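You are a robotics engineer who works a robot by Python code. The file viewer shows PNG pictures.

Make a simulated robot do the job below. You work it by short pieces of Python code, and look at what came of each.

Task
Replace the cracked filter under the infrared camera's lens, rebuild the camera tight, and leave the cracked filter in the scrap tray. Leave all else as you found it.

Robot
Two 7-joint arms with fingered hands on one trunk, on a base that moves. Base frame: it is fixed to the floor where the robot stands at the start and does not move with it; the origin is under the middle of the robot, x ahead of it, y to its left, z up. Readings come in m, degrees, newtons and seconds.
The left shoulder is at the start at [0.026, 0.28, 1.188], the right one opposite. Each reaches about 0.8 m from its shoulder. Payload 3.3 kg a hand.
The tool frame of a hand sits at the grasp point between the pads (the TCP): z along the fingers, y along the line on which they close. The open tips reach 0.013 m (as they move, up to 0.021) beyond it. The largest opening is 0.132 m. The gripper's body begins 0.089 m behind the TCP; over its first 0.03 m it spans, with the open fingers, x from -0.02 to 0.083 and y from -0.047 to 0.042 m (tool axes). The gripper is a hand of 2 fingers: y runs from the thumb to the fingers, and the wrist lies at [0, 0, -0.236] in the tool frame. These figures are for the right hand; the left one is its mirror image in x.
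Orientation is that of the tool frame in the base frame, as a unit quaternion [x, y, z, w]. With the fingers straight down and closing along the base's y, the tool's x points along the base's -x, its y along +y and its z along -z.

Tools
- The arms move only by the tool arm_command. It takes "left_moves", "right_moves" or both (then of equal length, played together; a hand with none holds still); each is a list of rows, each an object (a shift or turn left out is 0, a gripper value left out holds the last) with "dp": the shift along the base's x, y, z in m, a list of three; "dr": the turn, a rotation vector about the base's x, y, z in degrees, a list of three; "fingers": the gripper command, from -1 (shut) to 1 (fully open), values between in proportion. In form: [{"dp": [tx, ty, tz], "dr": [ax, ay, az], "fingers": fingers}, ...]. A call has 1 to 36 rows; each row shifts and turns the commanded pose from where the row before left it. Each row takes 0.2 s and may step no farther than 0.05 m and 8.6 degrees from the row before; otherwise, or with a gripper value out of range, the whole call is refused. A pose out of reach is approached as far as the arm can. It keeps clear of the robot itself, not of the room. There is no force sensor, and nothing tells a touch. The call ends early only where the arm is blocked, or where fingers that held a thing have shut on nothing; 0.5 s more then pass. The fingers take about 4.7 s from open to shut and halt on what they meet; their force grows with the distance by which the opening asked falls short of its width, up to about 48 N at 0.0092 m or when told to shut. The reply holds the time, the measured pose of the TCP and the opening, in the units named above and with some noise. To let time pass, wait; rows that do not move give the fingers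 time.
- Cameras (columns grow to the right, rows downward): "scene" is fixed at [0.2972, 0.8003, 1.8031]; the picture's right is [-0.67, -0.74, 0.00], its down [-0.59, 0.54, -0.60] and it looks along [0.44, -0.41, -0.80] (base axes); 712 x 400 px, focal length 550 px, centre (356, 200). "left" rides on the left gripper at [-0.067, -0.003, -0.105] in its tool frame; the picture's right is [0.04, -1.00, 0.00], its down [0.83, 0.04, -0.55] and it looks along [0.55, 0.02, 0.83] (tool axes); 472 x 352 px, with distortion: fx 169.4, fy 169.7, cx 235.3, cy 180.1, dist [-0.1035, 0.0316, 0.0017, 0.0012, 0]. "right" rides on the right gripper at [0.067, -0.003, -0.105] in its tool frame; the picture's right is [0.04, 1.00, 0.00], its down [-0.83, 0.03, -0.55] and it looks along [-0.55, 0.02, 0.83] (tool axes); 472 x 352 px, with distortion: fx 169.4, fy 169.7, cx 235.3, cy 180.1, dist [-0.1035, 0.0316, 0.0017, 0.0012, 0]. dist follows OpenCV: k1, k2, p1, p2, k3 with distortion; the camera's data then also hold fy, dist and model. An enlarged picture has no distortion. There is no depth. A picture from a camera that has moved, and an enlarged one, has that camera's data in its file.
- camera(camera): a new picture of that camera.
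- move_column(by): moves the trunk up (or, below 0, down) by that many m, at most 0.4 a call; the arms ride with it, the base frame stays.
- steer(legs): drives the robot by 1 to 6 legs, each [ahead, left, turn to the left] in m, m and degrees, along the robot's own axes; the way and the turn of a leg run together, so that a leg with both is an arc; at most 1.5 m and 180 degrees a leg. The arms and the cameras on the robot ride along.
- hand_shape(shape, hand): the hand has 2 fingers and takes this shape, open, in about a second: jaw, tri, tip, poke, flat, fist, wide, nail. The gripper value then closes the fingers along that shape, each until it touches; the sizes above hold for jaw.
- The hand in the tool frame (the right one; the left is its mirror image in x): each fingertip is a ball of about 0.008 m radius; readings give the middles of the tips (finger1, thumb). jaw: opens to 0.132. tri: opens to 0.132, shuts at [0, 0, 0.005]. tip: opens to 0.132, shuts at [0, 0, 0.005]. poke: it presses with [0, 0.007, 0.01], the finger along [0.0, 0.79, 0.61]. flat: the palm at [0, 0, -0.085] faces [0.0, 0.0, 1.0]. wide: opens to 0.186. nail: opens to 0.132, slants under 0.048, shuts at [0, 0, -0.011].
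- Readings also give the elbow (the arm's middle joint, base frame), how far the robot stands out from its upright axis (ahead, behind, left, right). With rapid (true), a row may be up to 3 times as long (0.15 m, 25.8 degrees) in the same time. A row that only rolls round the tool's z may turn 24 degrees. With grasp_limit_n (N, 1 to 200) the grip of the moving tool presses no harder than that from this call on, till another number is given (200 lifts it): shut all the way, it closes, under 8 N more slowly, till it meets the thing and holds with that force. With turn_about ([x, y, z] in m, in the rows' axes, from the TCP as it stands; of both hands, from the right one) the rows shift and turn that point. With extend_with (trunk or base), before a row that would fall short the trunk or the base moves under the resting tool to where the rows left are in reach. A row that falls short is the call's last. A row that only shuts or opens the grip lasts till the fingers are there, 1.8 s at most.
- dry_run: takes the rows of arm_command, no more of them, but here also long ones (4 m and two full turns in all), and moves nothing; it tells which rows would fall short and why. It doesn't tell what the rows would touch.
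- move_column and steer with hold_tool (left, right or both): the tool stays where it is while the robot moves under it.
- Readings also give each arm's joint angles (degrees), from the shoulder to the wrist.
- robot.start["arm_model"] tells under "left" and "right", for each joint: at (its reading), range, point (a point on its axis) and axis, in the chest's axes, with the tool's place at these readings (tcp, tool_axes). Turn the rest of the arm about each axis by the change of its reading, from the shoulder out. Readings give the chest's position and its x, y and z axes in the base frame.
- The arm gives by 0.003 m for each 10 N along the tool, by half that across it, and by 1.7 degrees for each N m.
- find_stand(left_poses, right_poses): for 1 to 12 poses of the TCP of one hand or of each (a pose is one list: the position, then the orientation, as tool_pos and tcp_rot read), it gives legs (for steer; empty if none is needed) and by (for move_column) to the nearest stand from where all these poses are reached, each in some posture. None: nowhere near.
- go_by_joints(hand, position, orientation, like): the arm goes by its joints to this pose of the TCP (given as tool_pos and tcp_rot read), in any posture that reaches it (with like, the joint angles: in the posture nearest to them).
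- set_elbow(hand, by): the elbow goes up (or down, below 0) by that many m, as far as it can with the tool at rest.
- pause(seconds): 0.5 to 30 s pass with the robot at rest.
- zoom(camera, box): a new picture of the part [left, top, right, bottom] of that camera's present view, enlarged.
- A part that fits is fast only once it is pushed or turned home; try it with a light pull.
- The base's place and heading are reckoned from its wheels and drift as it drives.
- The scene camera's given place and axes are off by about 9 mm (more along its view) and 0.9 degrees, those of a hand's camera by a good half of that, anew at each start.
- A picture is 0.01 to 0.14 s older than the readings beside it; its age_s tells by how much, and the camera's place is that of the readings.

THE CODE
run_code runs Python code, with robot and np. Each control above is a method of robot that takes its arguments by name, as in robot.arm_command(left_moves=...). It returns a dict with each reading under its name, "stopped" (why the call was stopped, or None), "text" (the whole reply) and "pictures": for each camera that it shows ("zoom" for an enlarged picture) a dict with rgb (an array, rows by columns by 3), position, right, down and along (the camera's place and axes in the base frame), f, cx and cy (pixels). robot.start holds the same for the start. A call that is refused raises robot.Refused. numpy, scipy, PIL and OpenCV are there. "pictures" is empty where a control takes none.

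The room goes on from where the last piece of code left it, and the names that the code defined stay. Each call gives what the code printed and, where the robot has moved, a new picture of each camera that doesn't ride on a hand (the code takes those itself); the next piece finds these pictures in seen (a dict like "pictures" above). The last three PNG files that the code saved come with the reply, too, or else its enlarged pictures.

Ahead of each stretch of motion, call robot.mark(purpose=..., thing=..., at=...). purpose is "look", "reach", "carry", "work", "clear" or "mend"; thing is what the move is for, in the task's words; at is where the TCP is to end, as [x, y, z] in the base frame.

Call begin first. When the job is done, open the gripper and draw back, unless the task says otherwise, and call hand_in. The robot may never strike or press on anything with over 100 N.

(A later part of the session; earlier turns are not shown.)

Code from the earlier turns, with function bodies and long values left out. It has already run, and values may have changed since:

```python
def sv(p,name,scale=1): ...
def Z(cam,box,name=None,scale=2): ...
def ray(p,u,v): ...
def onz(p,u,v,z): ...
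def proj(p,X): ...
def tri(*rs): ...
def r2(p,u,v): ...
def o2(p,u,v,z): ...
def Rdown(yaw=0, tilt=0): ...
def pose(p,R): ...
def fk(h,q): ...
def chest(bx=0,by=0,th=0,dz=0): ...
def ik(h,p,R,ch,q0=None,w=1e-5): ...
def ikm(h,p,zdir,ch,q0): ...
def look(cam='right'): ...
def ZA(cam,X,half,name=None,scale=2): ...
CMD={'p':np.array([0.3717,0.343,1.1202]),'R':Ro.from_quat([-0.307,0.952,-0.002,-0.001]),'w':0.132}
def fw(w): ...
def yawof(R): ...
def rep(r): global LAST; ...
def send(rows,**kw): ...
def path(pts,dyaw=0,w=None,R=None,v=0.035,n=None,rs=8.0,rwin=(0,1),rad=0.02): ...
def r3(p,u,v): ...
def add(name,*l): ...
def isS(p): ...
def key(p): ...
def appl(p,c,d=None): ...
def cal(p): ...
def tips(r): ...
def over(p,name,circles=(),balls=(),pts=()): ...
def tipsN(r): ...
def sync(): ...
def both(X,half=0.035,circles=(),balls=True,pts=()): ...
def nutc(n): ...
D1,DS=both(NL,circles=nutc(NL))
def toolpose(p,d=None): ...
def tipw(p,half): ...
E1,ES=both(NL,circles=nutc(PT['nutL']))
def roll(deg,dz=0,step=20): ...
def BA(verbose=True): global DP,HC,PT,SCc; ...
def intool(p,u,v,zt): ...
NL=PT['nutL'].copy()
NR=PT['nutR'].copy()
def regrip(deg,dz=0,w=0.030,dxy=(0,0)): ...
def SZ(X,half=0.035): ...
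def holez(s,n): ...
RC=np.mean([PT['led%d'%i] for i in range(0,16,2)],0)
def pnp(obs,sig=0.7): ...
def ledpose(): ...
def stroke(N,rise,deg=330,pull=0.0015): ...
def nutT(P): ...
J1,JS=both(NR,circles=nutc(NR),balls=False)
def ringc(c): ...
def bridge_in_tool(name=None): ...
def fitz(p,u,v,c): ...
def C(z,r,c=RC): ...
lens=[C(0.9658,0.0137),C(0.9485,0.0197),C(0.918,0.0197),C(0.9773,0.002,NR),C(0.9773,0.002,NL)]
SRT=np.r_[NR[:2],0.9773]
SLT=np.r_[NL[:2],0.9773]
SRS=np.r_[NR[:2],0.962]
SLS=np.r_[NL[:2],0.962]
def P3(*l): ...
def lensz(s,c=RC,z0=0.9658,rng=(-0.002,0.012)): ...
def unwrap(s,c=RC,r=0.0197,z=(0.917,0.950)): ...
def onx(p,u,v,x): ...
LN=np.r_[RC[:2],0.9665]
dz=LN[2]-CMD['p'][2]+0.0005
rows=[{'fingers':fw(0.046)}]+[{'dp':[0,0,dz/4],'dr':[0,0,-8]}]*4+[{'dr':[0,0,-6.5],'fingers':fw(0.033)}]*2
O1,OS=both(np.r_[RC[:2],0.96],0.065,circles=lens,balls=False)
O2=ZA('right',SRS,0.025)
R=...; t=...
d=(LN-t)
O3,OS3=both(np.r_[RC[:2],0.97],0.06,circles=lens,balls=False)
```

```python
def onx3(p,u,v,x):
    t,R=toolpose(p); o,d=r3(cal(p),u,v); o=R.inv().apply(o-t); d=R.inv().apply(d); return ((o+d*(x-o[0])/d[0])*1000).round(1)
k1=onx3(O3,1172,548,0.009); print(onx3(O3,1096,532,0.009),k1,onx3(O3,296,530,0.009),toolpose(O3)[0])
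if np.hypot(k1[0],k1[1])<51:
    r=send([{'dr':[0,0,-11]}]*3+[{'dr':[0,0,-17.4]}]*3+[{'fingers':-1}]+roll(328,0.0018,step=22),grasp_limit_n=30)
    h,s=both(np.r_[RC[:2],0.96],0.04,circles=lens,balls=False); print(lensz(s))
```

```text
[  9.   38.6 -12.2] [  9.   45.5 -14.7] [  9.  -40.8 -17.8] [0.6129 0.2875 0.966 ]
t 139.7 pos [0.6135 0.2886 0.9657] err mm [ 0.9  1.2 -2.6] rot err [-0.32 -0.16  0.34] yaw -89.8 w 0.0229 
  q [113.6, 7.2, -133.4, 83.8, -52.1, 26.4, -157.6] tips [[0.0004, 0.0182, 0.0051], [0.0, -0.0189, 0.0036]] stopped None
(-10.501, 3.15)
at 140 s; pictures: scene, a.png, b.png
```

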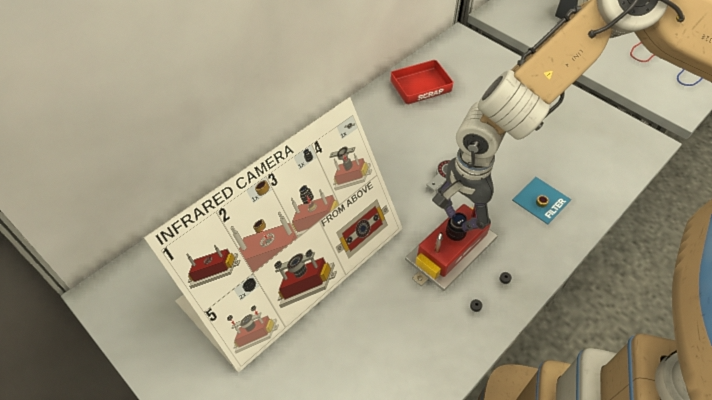

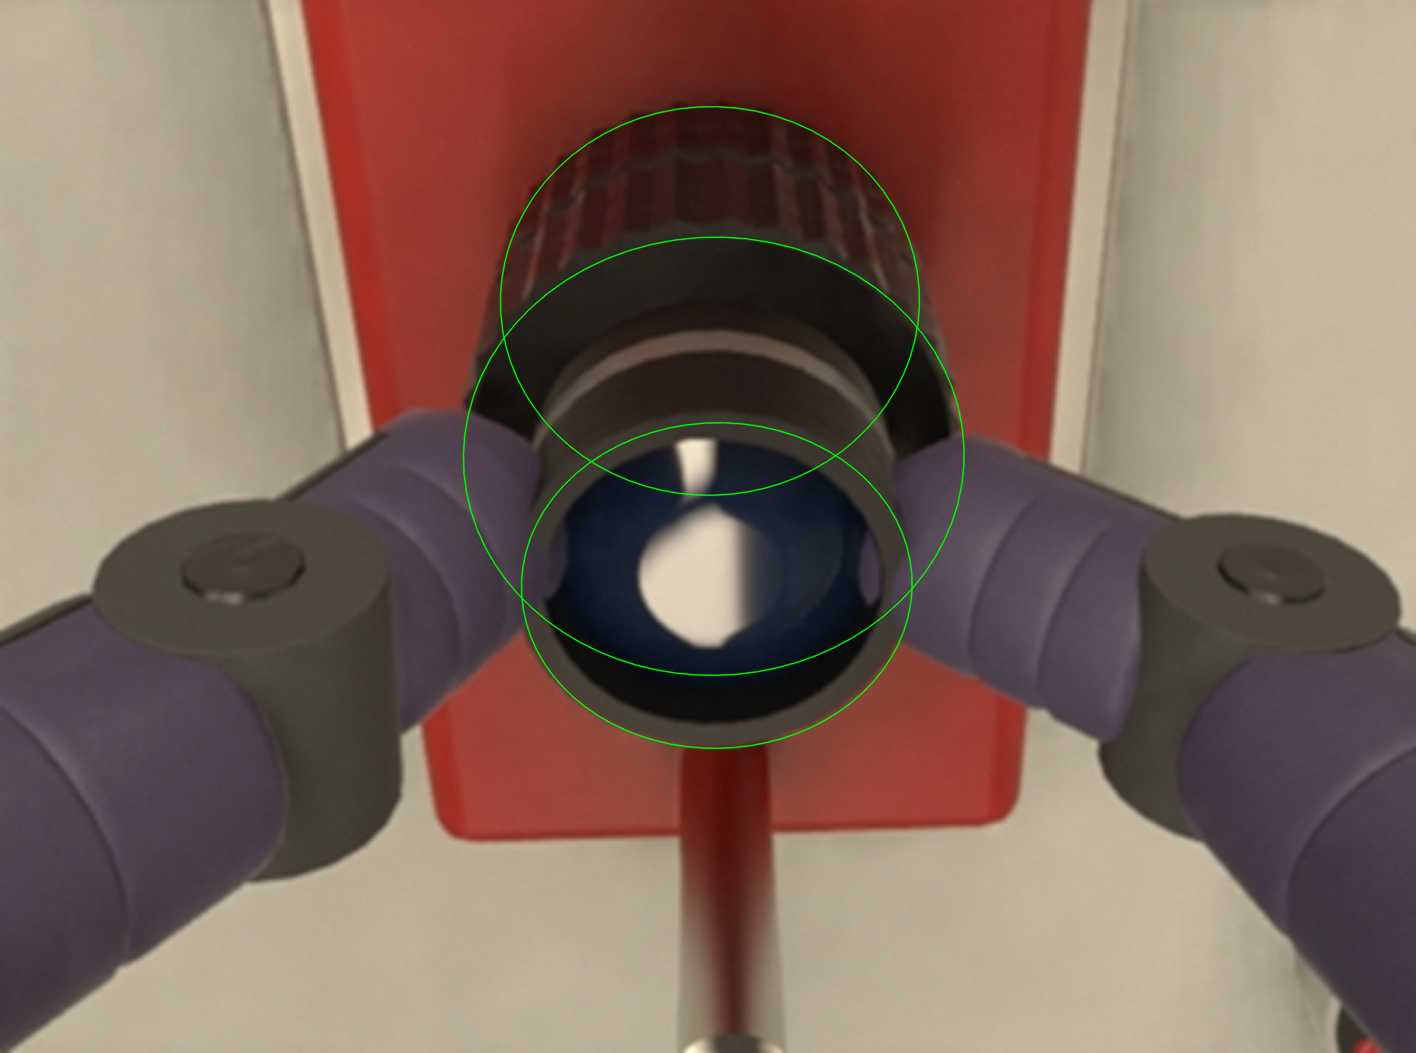

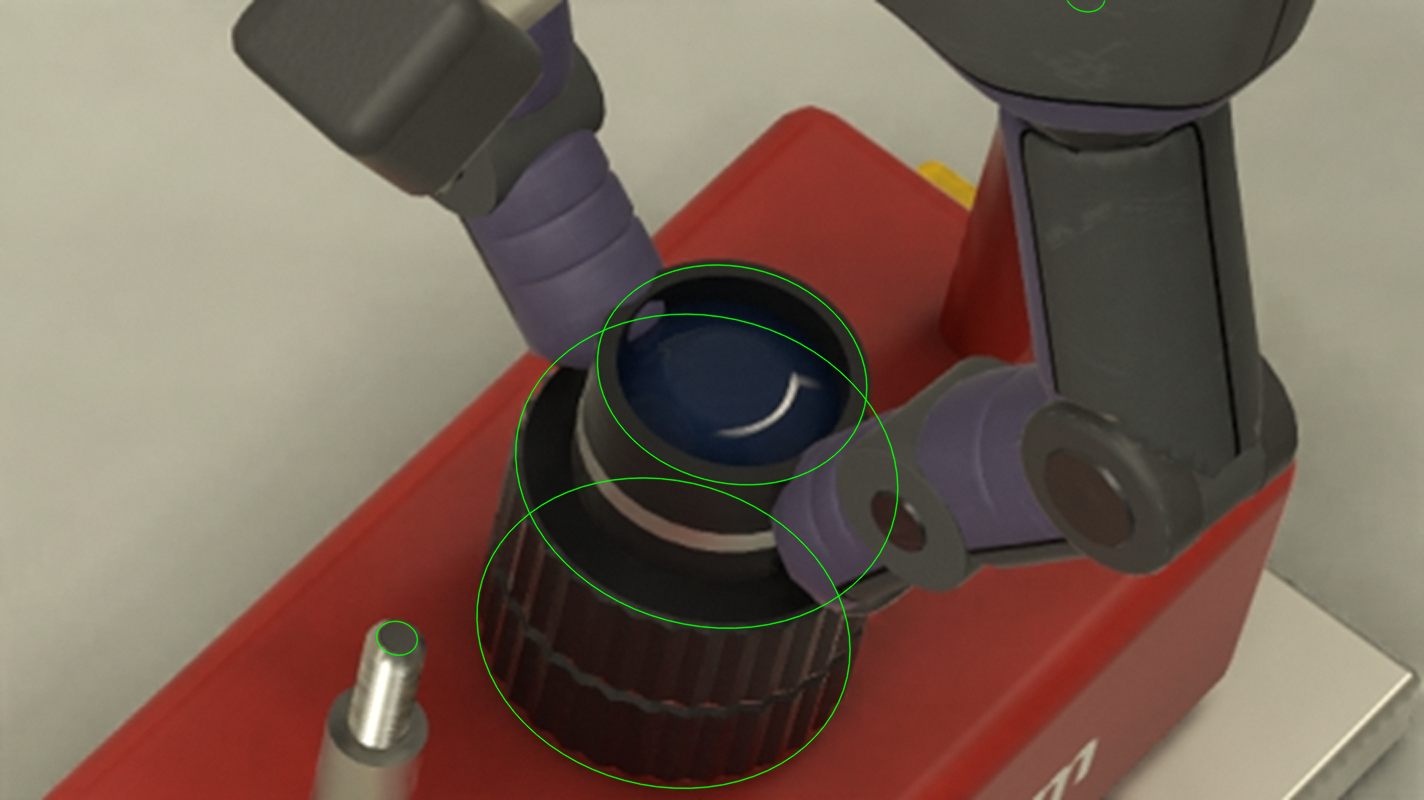

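```python
LZ0=-11.28
def lstroke(rise,pull=0.0015,deg=328):
    dz=0.9663+rise-CMD['p'][2]
    r=send(regrip(-deg,dz,w=0.033)+roll(deg,0.00073+pull,step=22),grasp_limit_n=18)
    h,s=both(np.r_[RC[:2],0.96],0.04,circles=lens,balls=False); z=lensz(s); print('== lens rise',z[0]-LZ0,z[1],toolpose(h)[0])
    return z[0]-LZ0,r
zl=0.78; NS=1
for k in range(4):
    z,r=lstroke(zl/1000); NS+=1
    dz=z-zl; zl=z
    if r['stopped'] or abs(dz-0.73)>0.25: break
print(NS,zl)
```

```text
t 148.0 pos [0.6125 0.2894 0.9666] err mm [-0.1  2.  -2.7] rot err [-0.16  0.16  0.75] yaw -89.4 w 0.0231 
  q [114.3, 6.9, -134.5, 83.9, -50.7, 27.4, -157.5] tips [[0.0007, 0.0194, 0.0058], [0.0, -0.0189, 0.0036]] stopped None
== lens rise 1.561 3.15 [0.6117 0.2889 0.9668]
t 156.3 pos [0.6124 0.2879 0.9657] err mm [-0.2  0.5 -4.4] rot err [-0.24  0.24  0.42] yaw -89.7 w 0.0227 
  q [113.1, 7.5, -132.6, 82.9, -53.1, 26.8, -158.8] tips [[-0.0008, 0.018, 0.0053], [0.0, -0.0189, 0.0036]] stopped None
== lens rise 2.224 3.1 [0.6125 0.288  0.9662]
t 164.7 pos [0.6131 0.2877 0.9685] err mm [ 0.5  0.3 -2.3] rot err [-0.08 -0.24  0.42] yaw -89.7 w 0.0227 
  q [113.7, 7.2, -133.4, 83.3, -52.2, 26.8, -158.1] tips [[-0.0003, 0.0188, 0.0048], [0.0, -0.0189, 0.0036]] stopped None
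== lens rise 5.198999999999999 3.25 [0.6149 0.2887 0.9674]
4 5.198999999999999
at 165 s; pictures: scene, a.png, b.png
```

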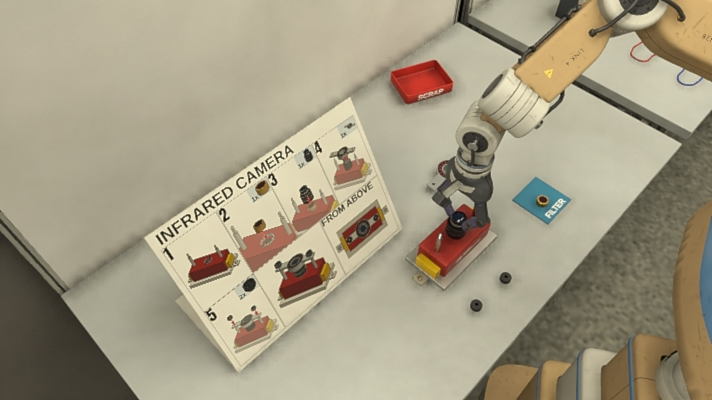

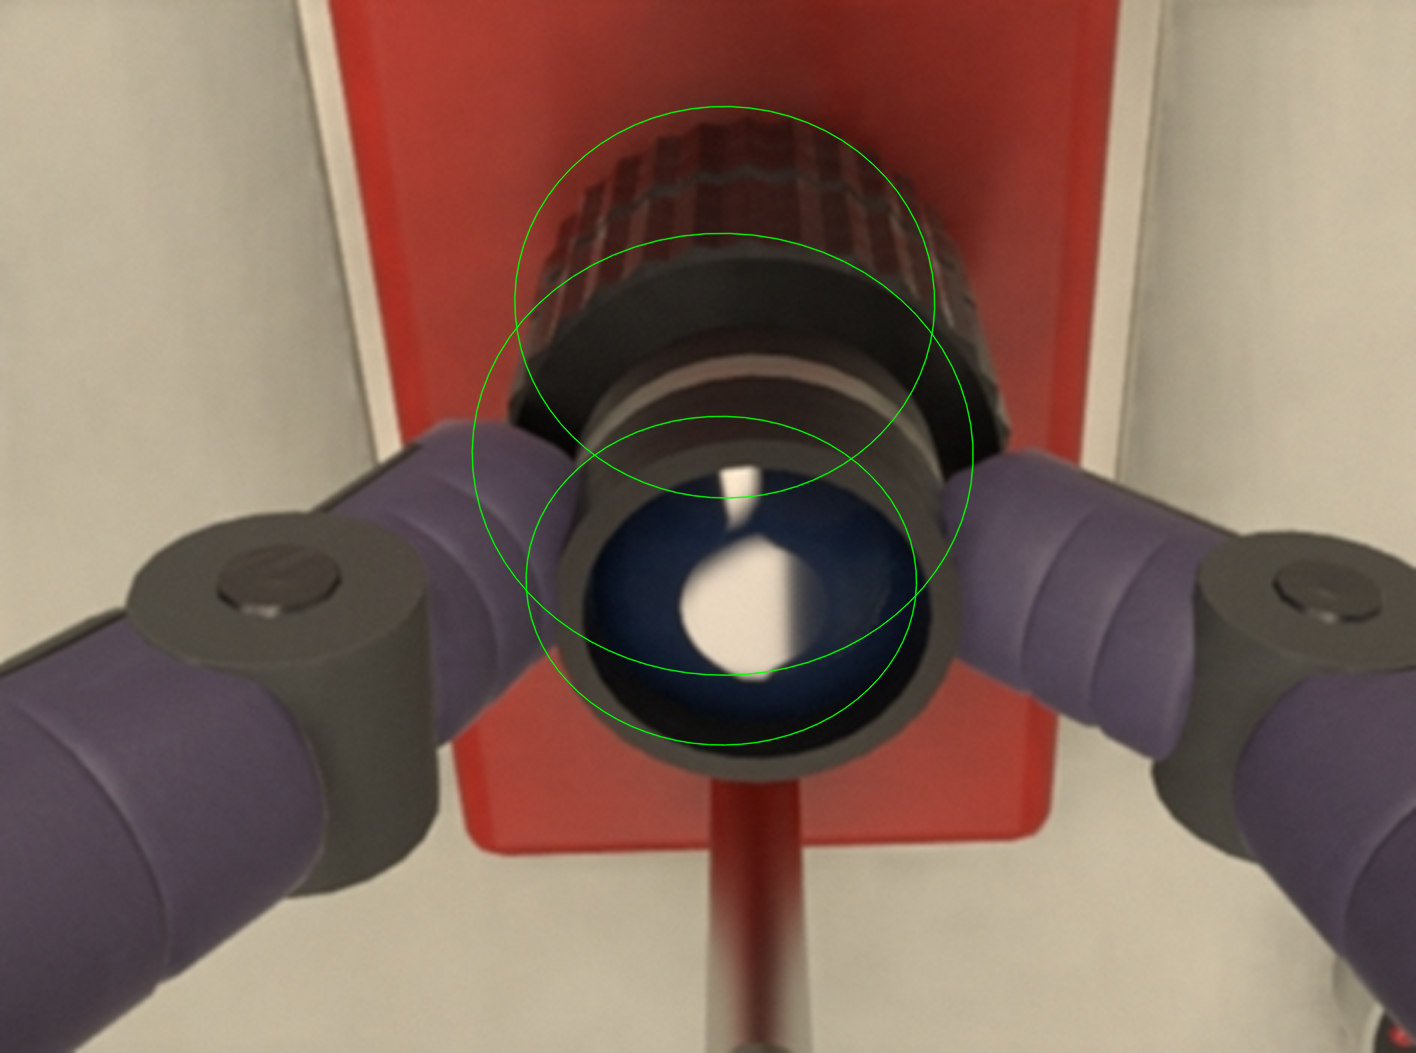

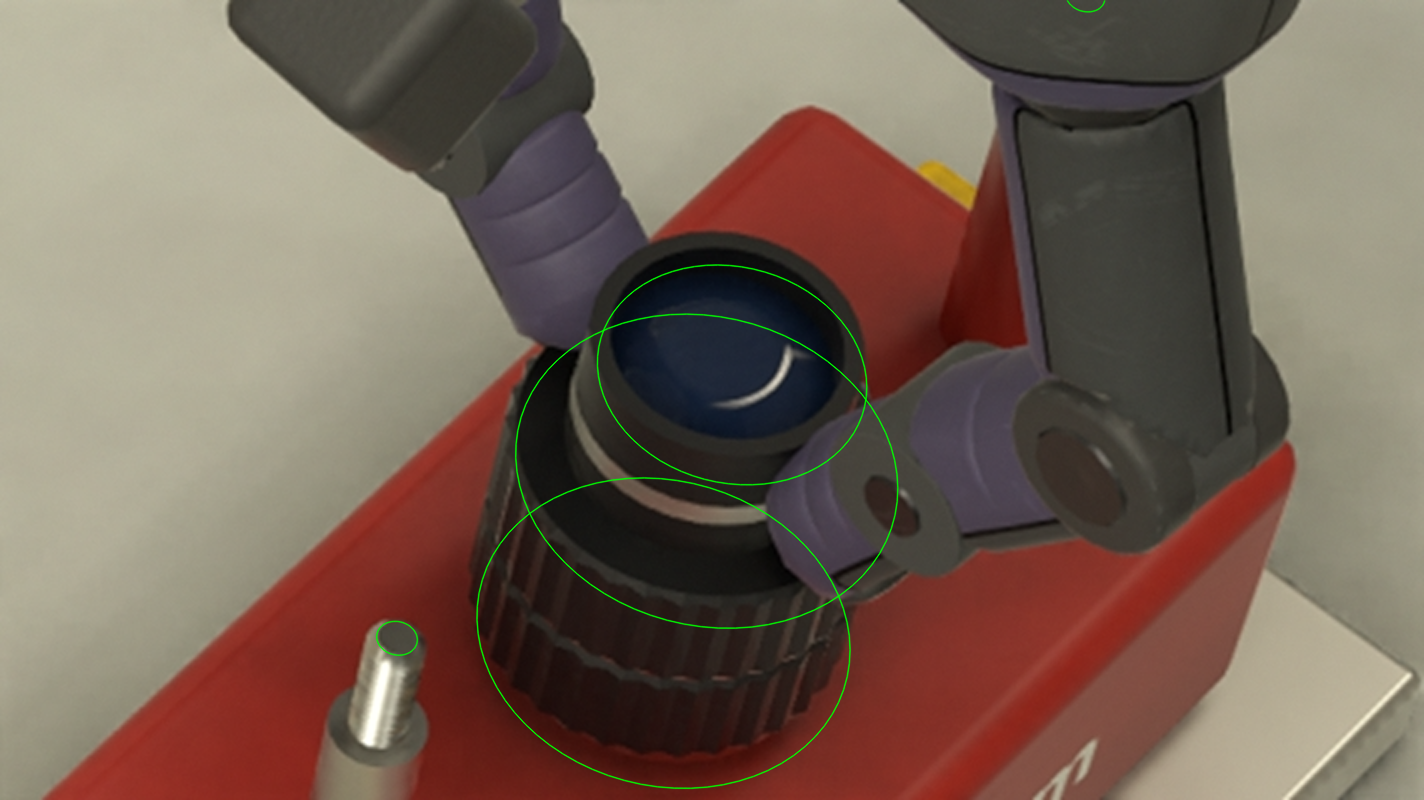

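```python
PLN=np.array([0.50,0.175])
robot.mark(purpose='carry',thing='lens',at=[0.50,0.175,0.905])
r=send([{'dp':[-0.0007,0,0.003]},{'dp':[-0.0003,0,0.006]},{'dp':[0,0,0.009]},{'dp':[0,0,0.012]},{'dp':[0,0,0.012]},{'dp':[0,0,0.008]}])
h,s=both(np.r_[RC[:2],0.97],0.06,balls=False); print(toolpose(h)[0])
Q1=Z('right',[190,115,290,200],'c.png',3); QS=s
```

```text
t 166.7 pos [0.6118 0.2888 1.0183] err mm [ 0.2  1.4 -2.5] rot err [-0.24 -0.24  0.26] yaw -89.8 w 0.0227 
  q [120.1, 7.7, -131.6, 84.6, -55.5, 32.1, -158.4] tips [[-0.0003, 0.0188, 0.0048], [0.0, -0.0189, 0.0036]] stopped None
[0.6116 0.2895 1.0174]
at 167 s; pictures: scene, a.png, b.png, c.png
```

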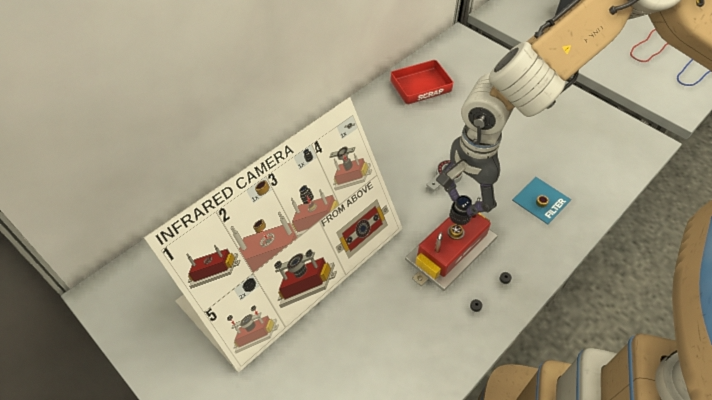

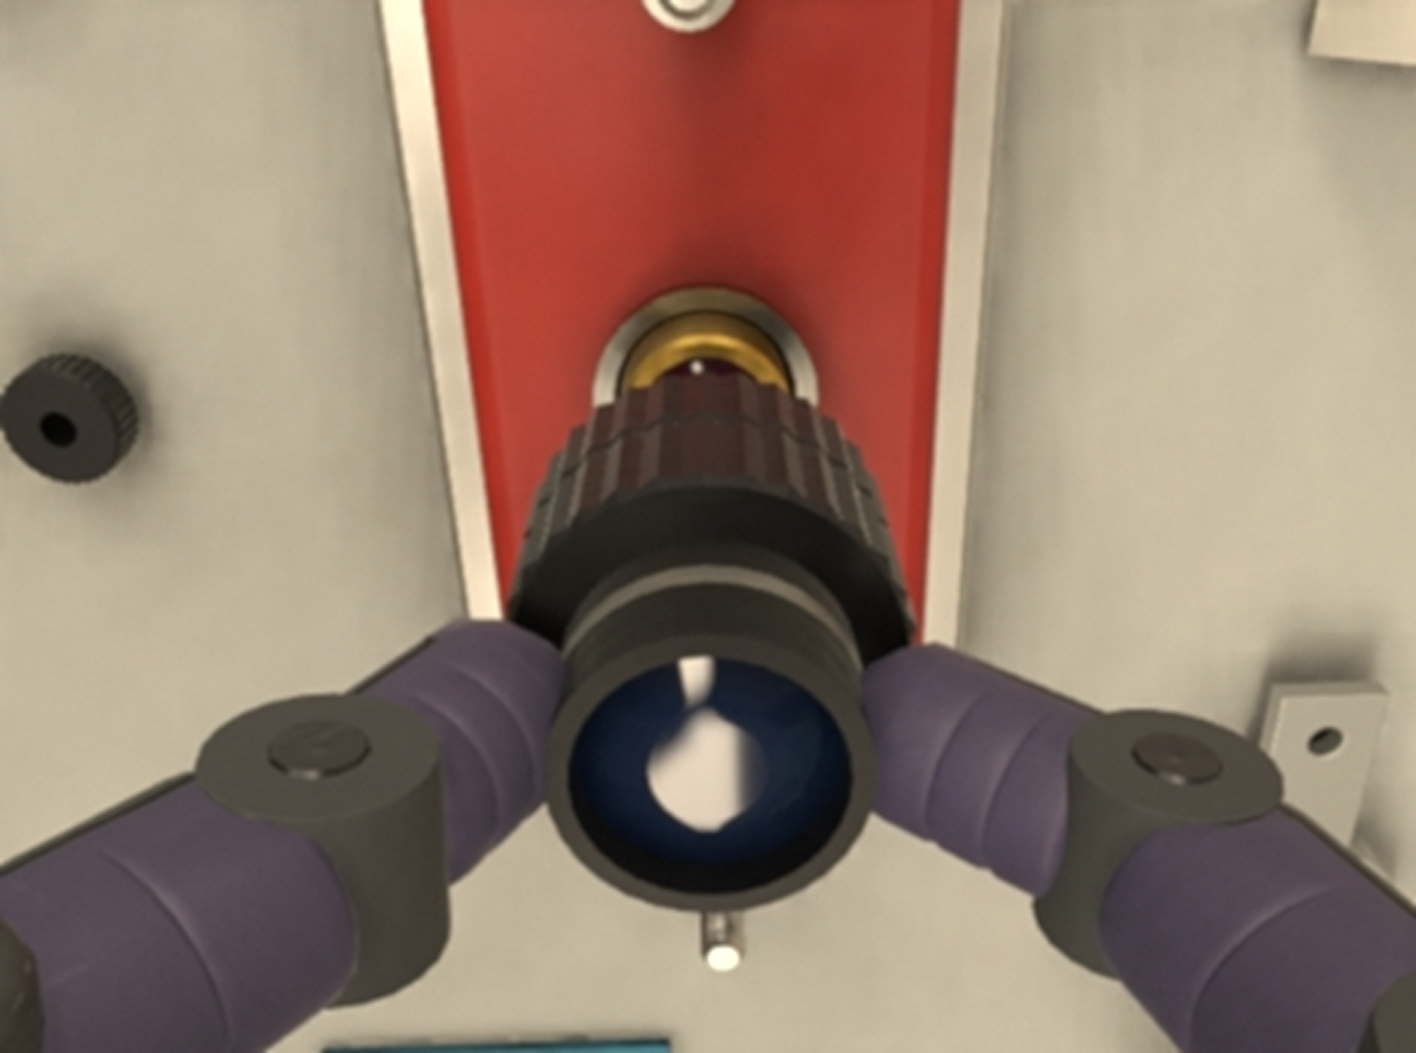

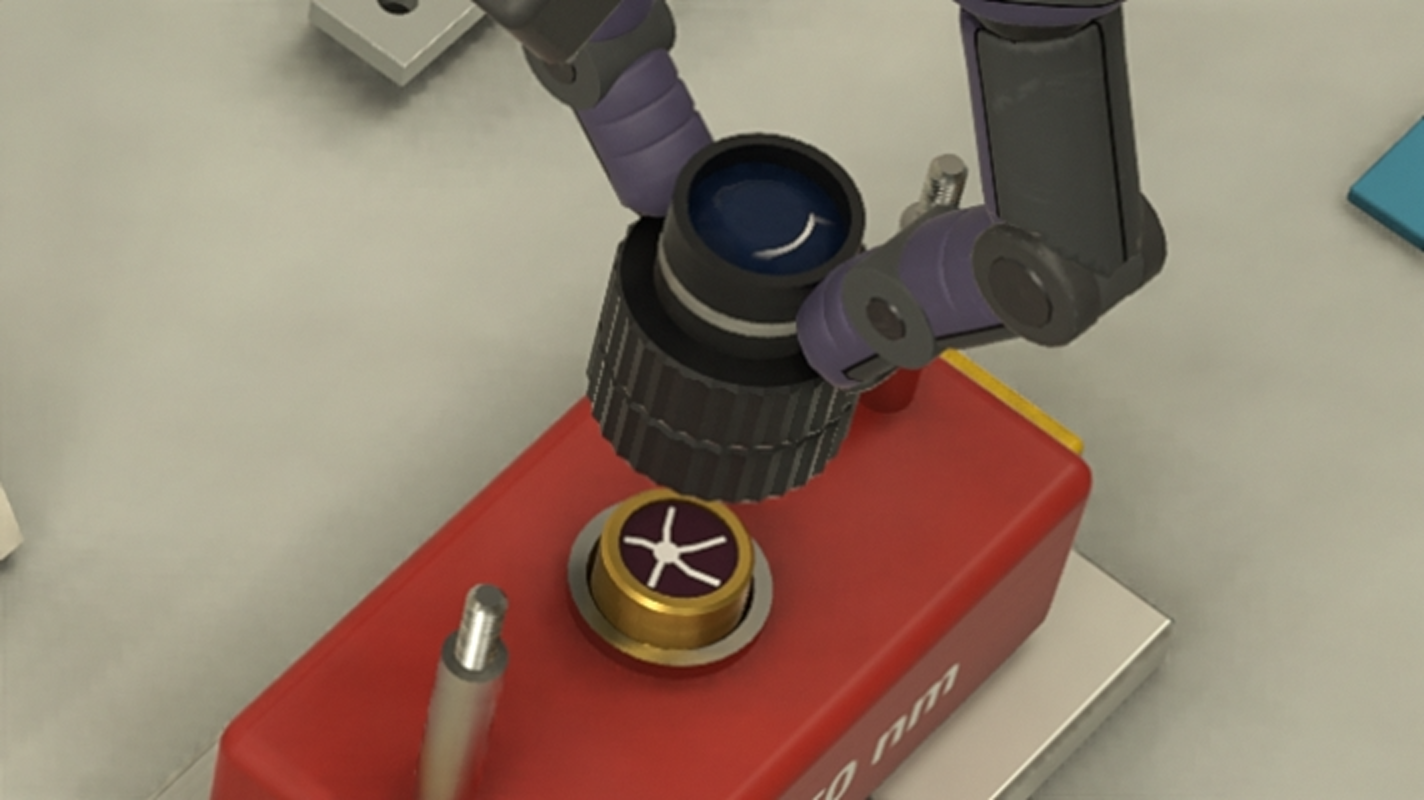

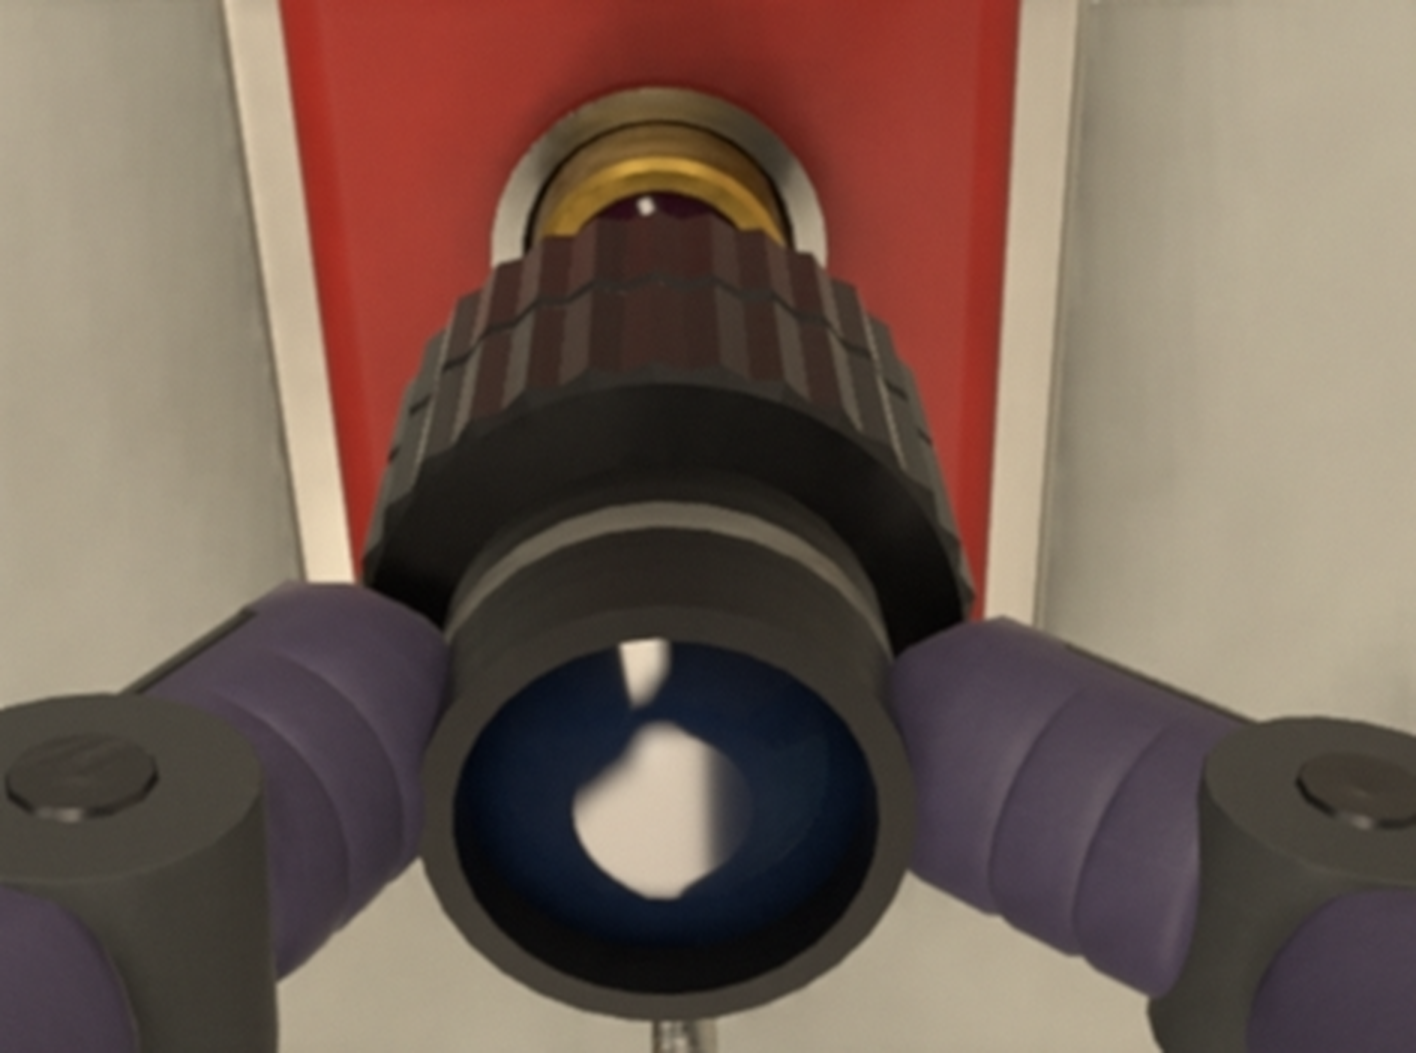

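```python
t=(toolpose(Q1)[0]+np.array(LAST['right_tool_pos']))/2
X,e=tri(r3(cal(Q1),666,826),r2(cal(QS),768,212)); print(X,e,(X-toolpose(Q1)[0])*1000)
print('filter top',fitz(QS,678,548,RC),'seat ring',fitz(QS,671,583,RC))
up=X[2]-t[2]; print(up)
CMD['p']=t.copy()
zs=0.8597+0.0478-np.clip(up,0.001,0.004)
rows=path([t+[-0.012,-0.002,0.018],[0.54,0.25,1.035],[PLN[0],PLN[1],1.0],[PLN[0],PLN[1],zs+0.006]],dyaw=-174.9,rwin=(0.03,0.9),rs=8.58,v=0.03,rad=0.03)
rows+=[{'dp':[0,0,-0.004]},{'dp':[0,0,-0.002]}]; print(len(rows))
r=send(rows)
def lensc(c,zb): return [C(zb+0.0478,0.0137,c),C(zb+0.0305,0.0197,c),C(zb,0.0197,c)]
U1,US=both(np.r_[PLN,0.89],0.045,circles=lensc(PLN,0.8597),balls=False); print(toolpose(U1)[0])
FSN=SZ([RC[0],RC[1],0.925],0.03); sv(FSN,'c.png',2)
```

```text
[0.6117 0.2891 1.0208] [0.00011636873096254339, 0.00011636873096256606] [ 0.0969 -0.3608  3.4439]
filter top (array([0.6127, 0.2874, 0.9305]), [6.283119530453654e-05, 6.283119530441746e-05]) seat ring (array([0.6125, 0.2873, 0.9207]), [0.00011190504789088025, 0.00011190504789083811])
0.0029858243777856064
32
t 173.4 pos [0.5007 0.1733 0.9037] err mm [ 0.7 -1.7 -0.8] rot err [0.07 0.25 0.68] yaw 95.7 w 0.0225 
  q [98.1, 25.7, -115.5, 124.6, -67.5, -6.8, 36.2] tips [[-0.0003, 0.0188, 0.0048], [0.0, -0.0189, 0.0036]] stopped None
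[0.5    0.1731 0.9043]
at 173 s; pictures: scene, a.png, b.png, c.png
```

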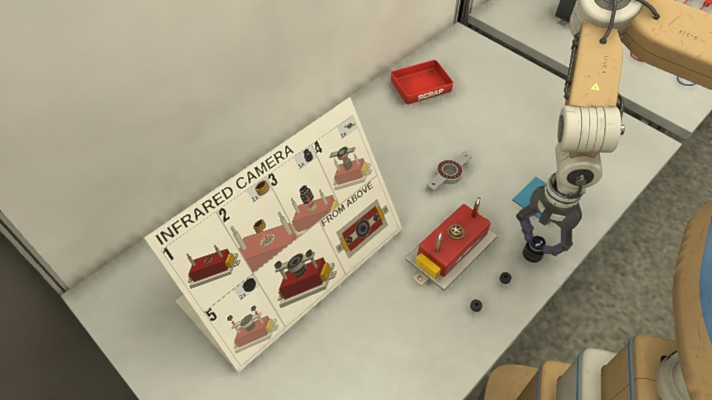

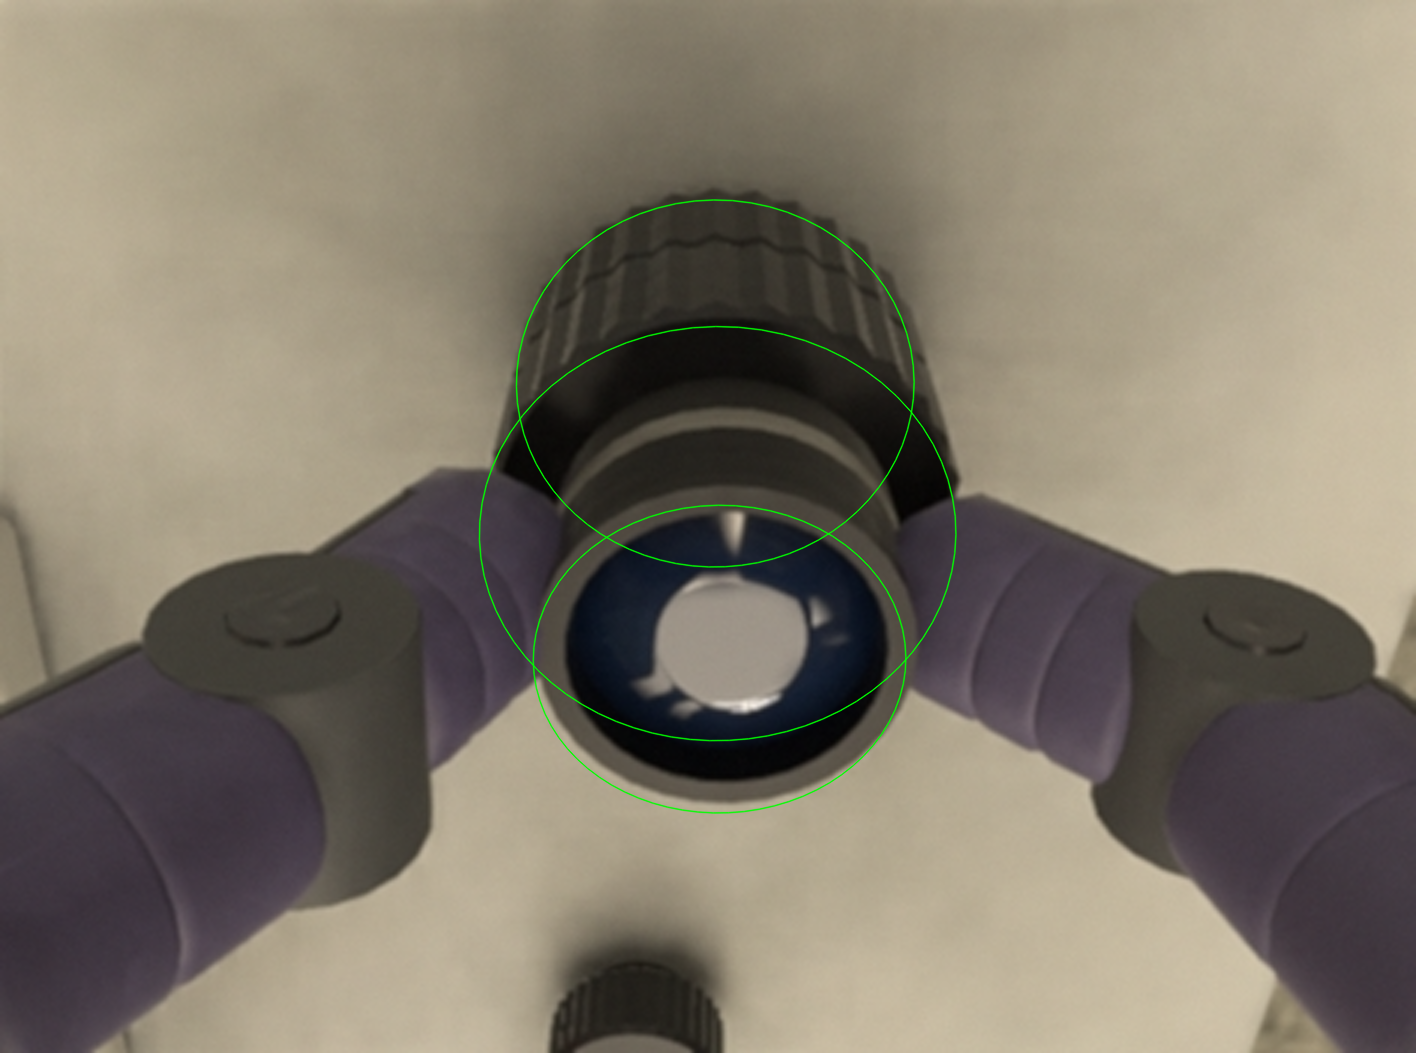

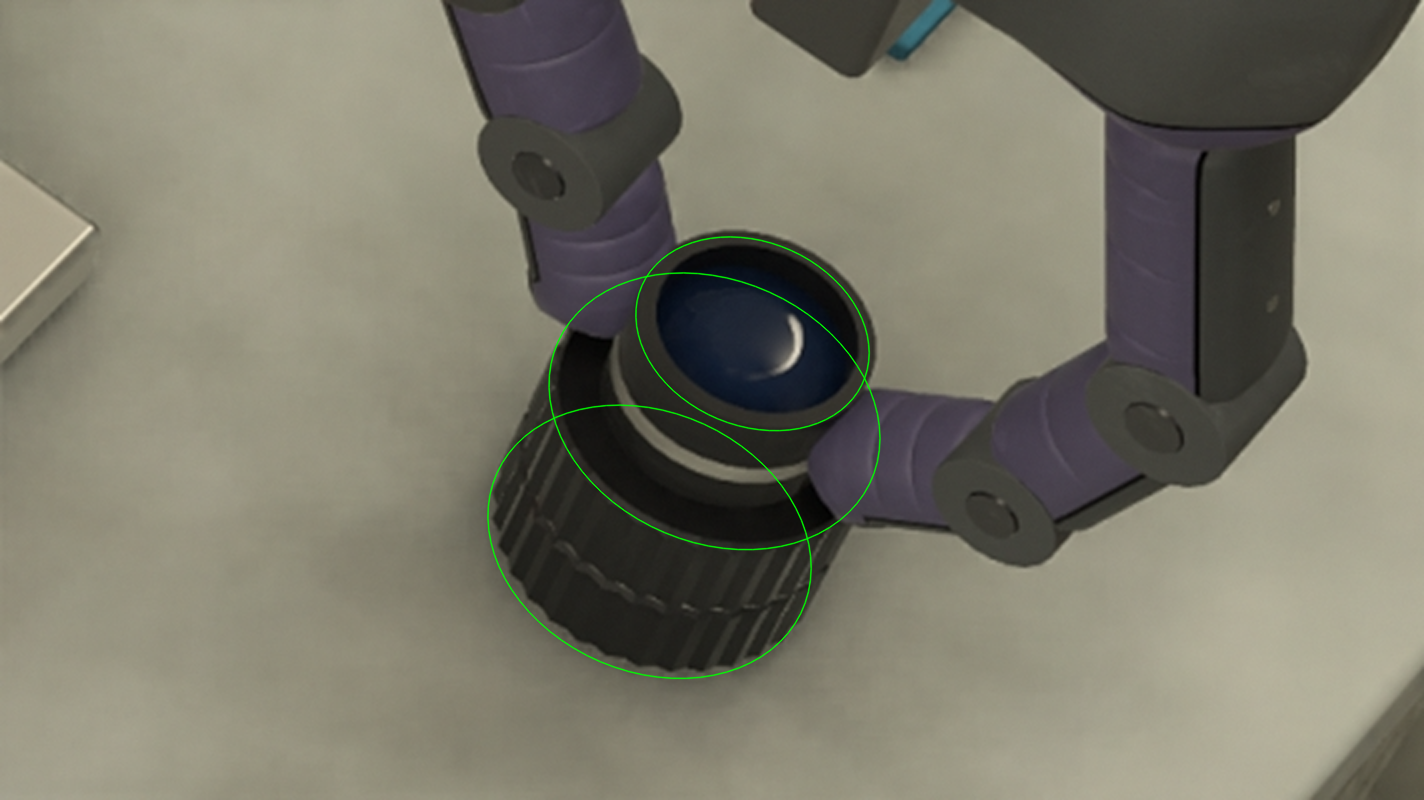

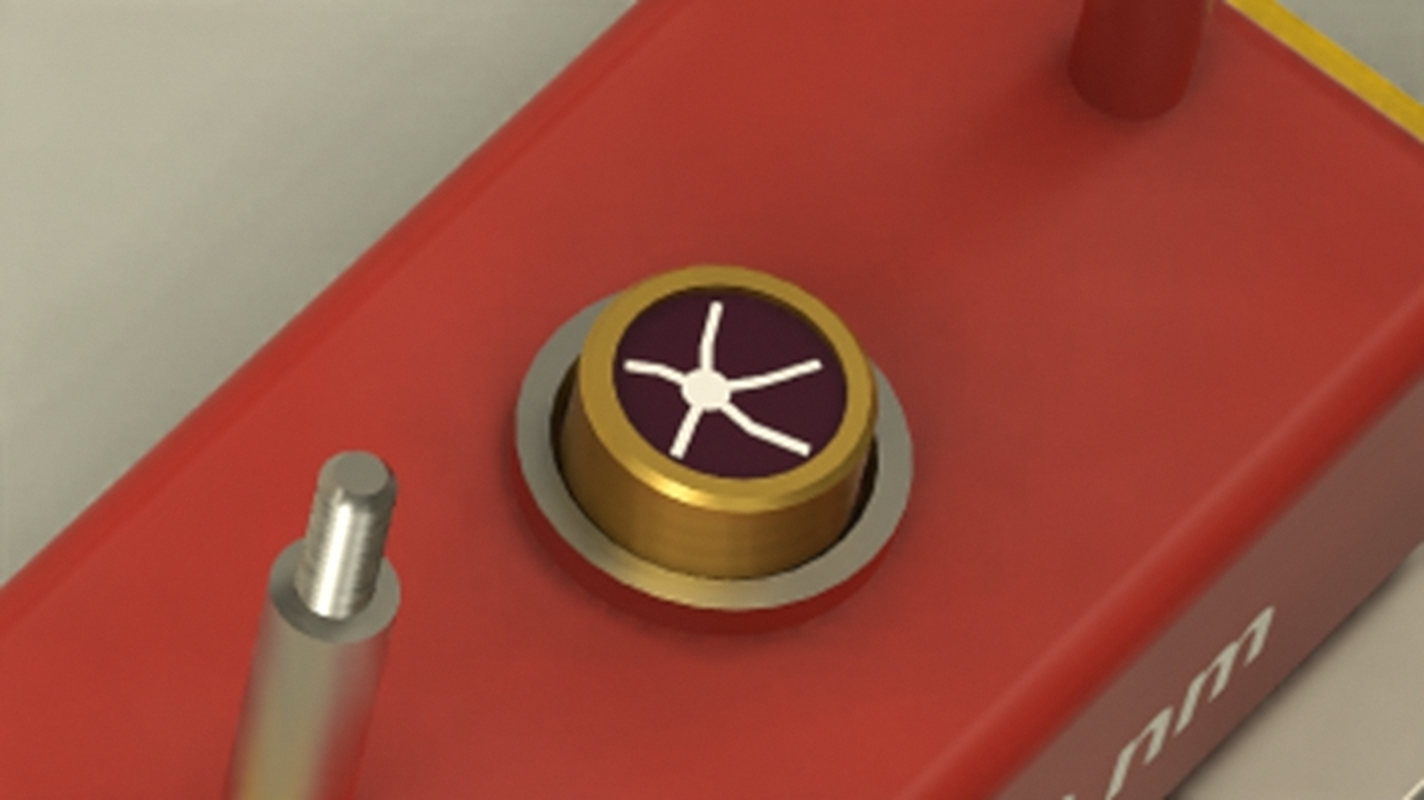

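```python
robot.mark(purpose='clear',thing='lens',at=[0.50,0.175,0.905])
r=send([{'fingers':fw(0.038)}])
U2,US2=both(np.r_[PLN,0.89],0.045,circles=lensc(PLN,0.8597),balls=False)
filt=[C(0.9308,0.0113),C(0.9300,0.012),C(0.9207,0.0158),C(0.9207,0.0128),C(0.9773,0.002,NR),C(0.9773,0.002,NL)]
FG=np.r_[RC[:2],0.9332]
robot.mark(purpose='reach',thing='cracked filter',at=FG.tolist())
rows=path([[PLN[0],PLN[1],1.0],[0.55,0.25,1.015],[RC[0],RC[1],1.005],FG+[0,0,0.001]],v=0.03,rad=0.03)
r=send(rows)
V1,VS=both(np.r_[RC[:2],0.935],0.06,circles=filt,balls=False); print(toolpose(V1)[0])
V2=ZA('right',SRS,0.025); over(V2,'c.png',filt)
```

```text
t 174.4 pos [0.5    0.1735 0.9036] err mm [ 0.  -1.5 -0.9] rot err [0.07 0.25 0.68] yaw 95.7 w 0.038 
  q [97.9, 25.6, -115.5, 124.5, -67.4, -6.9, 36.1] tips [[-0.0004, 0.0271, 0.0059], [-0.0004, -0.0277, 0.0056]] stopped None
t 177.4 pos [0.6125 0.2871 0.9347] err mm [-0.1 -0.3  0.5] rot err [-0.01  0.32  0.68] yaw 95.7 w 0.0384 
  q [103.1, 11.0, -121.3, 78.8, -63.5, 17.5, 8.7] tips [[-0.0004, 0.0271, 0.0059], [0.0004, -0.0277, 0.0044]] stopped None
[0.614  0.2858 0.9341]
at 177 s; pictures: scene, a.png, b.png, c.png
```

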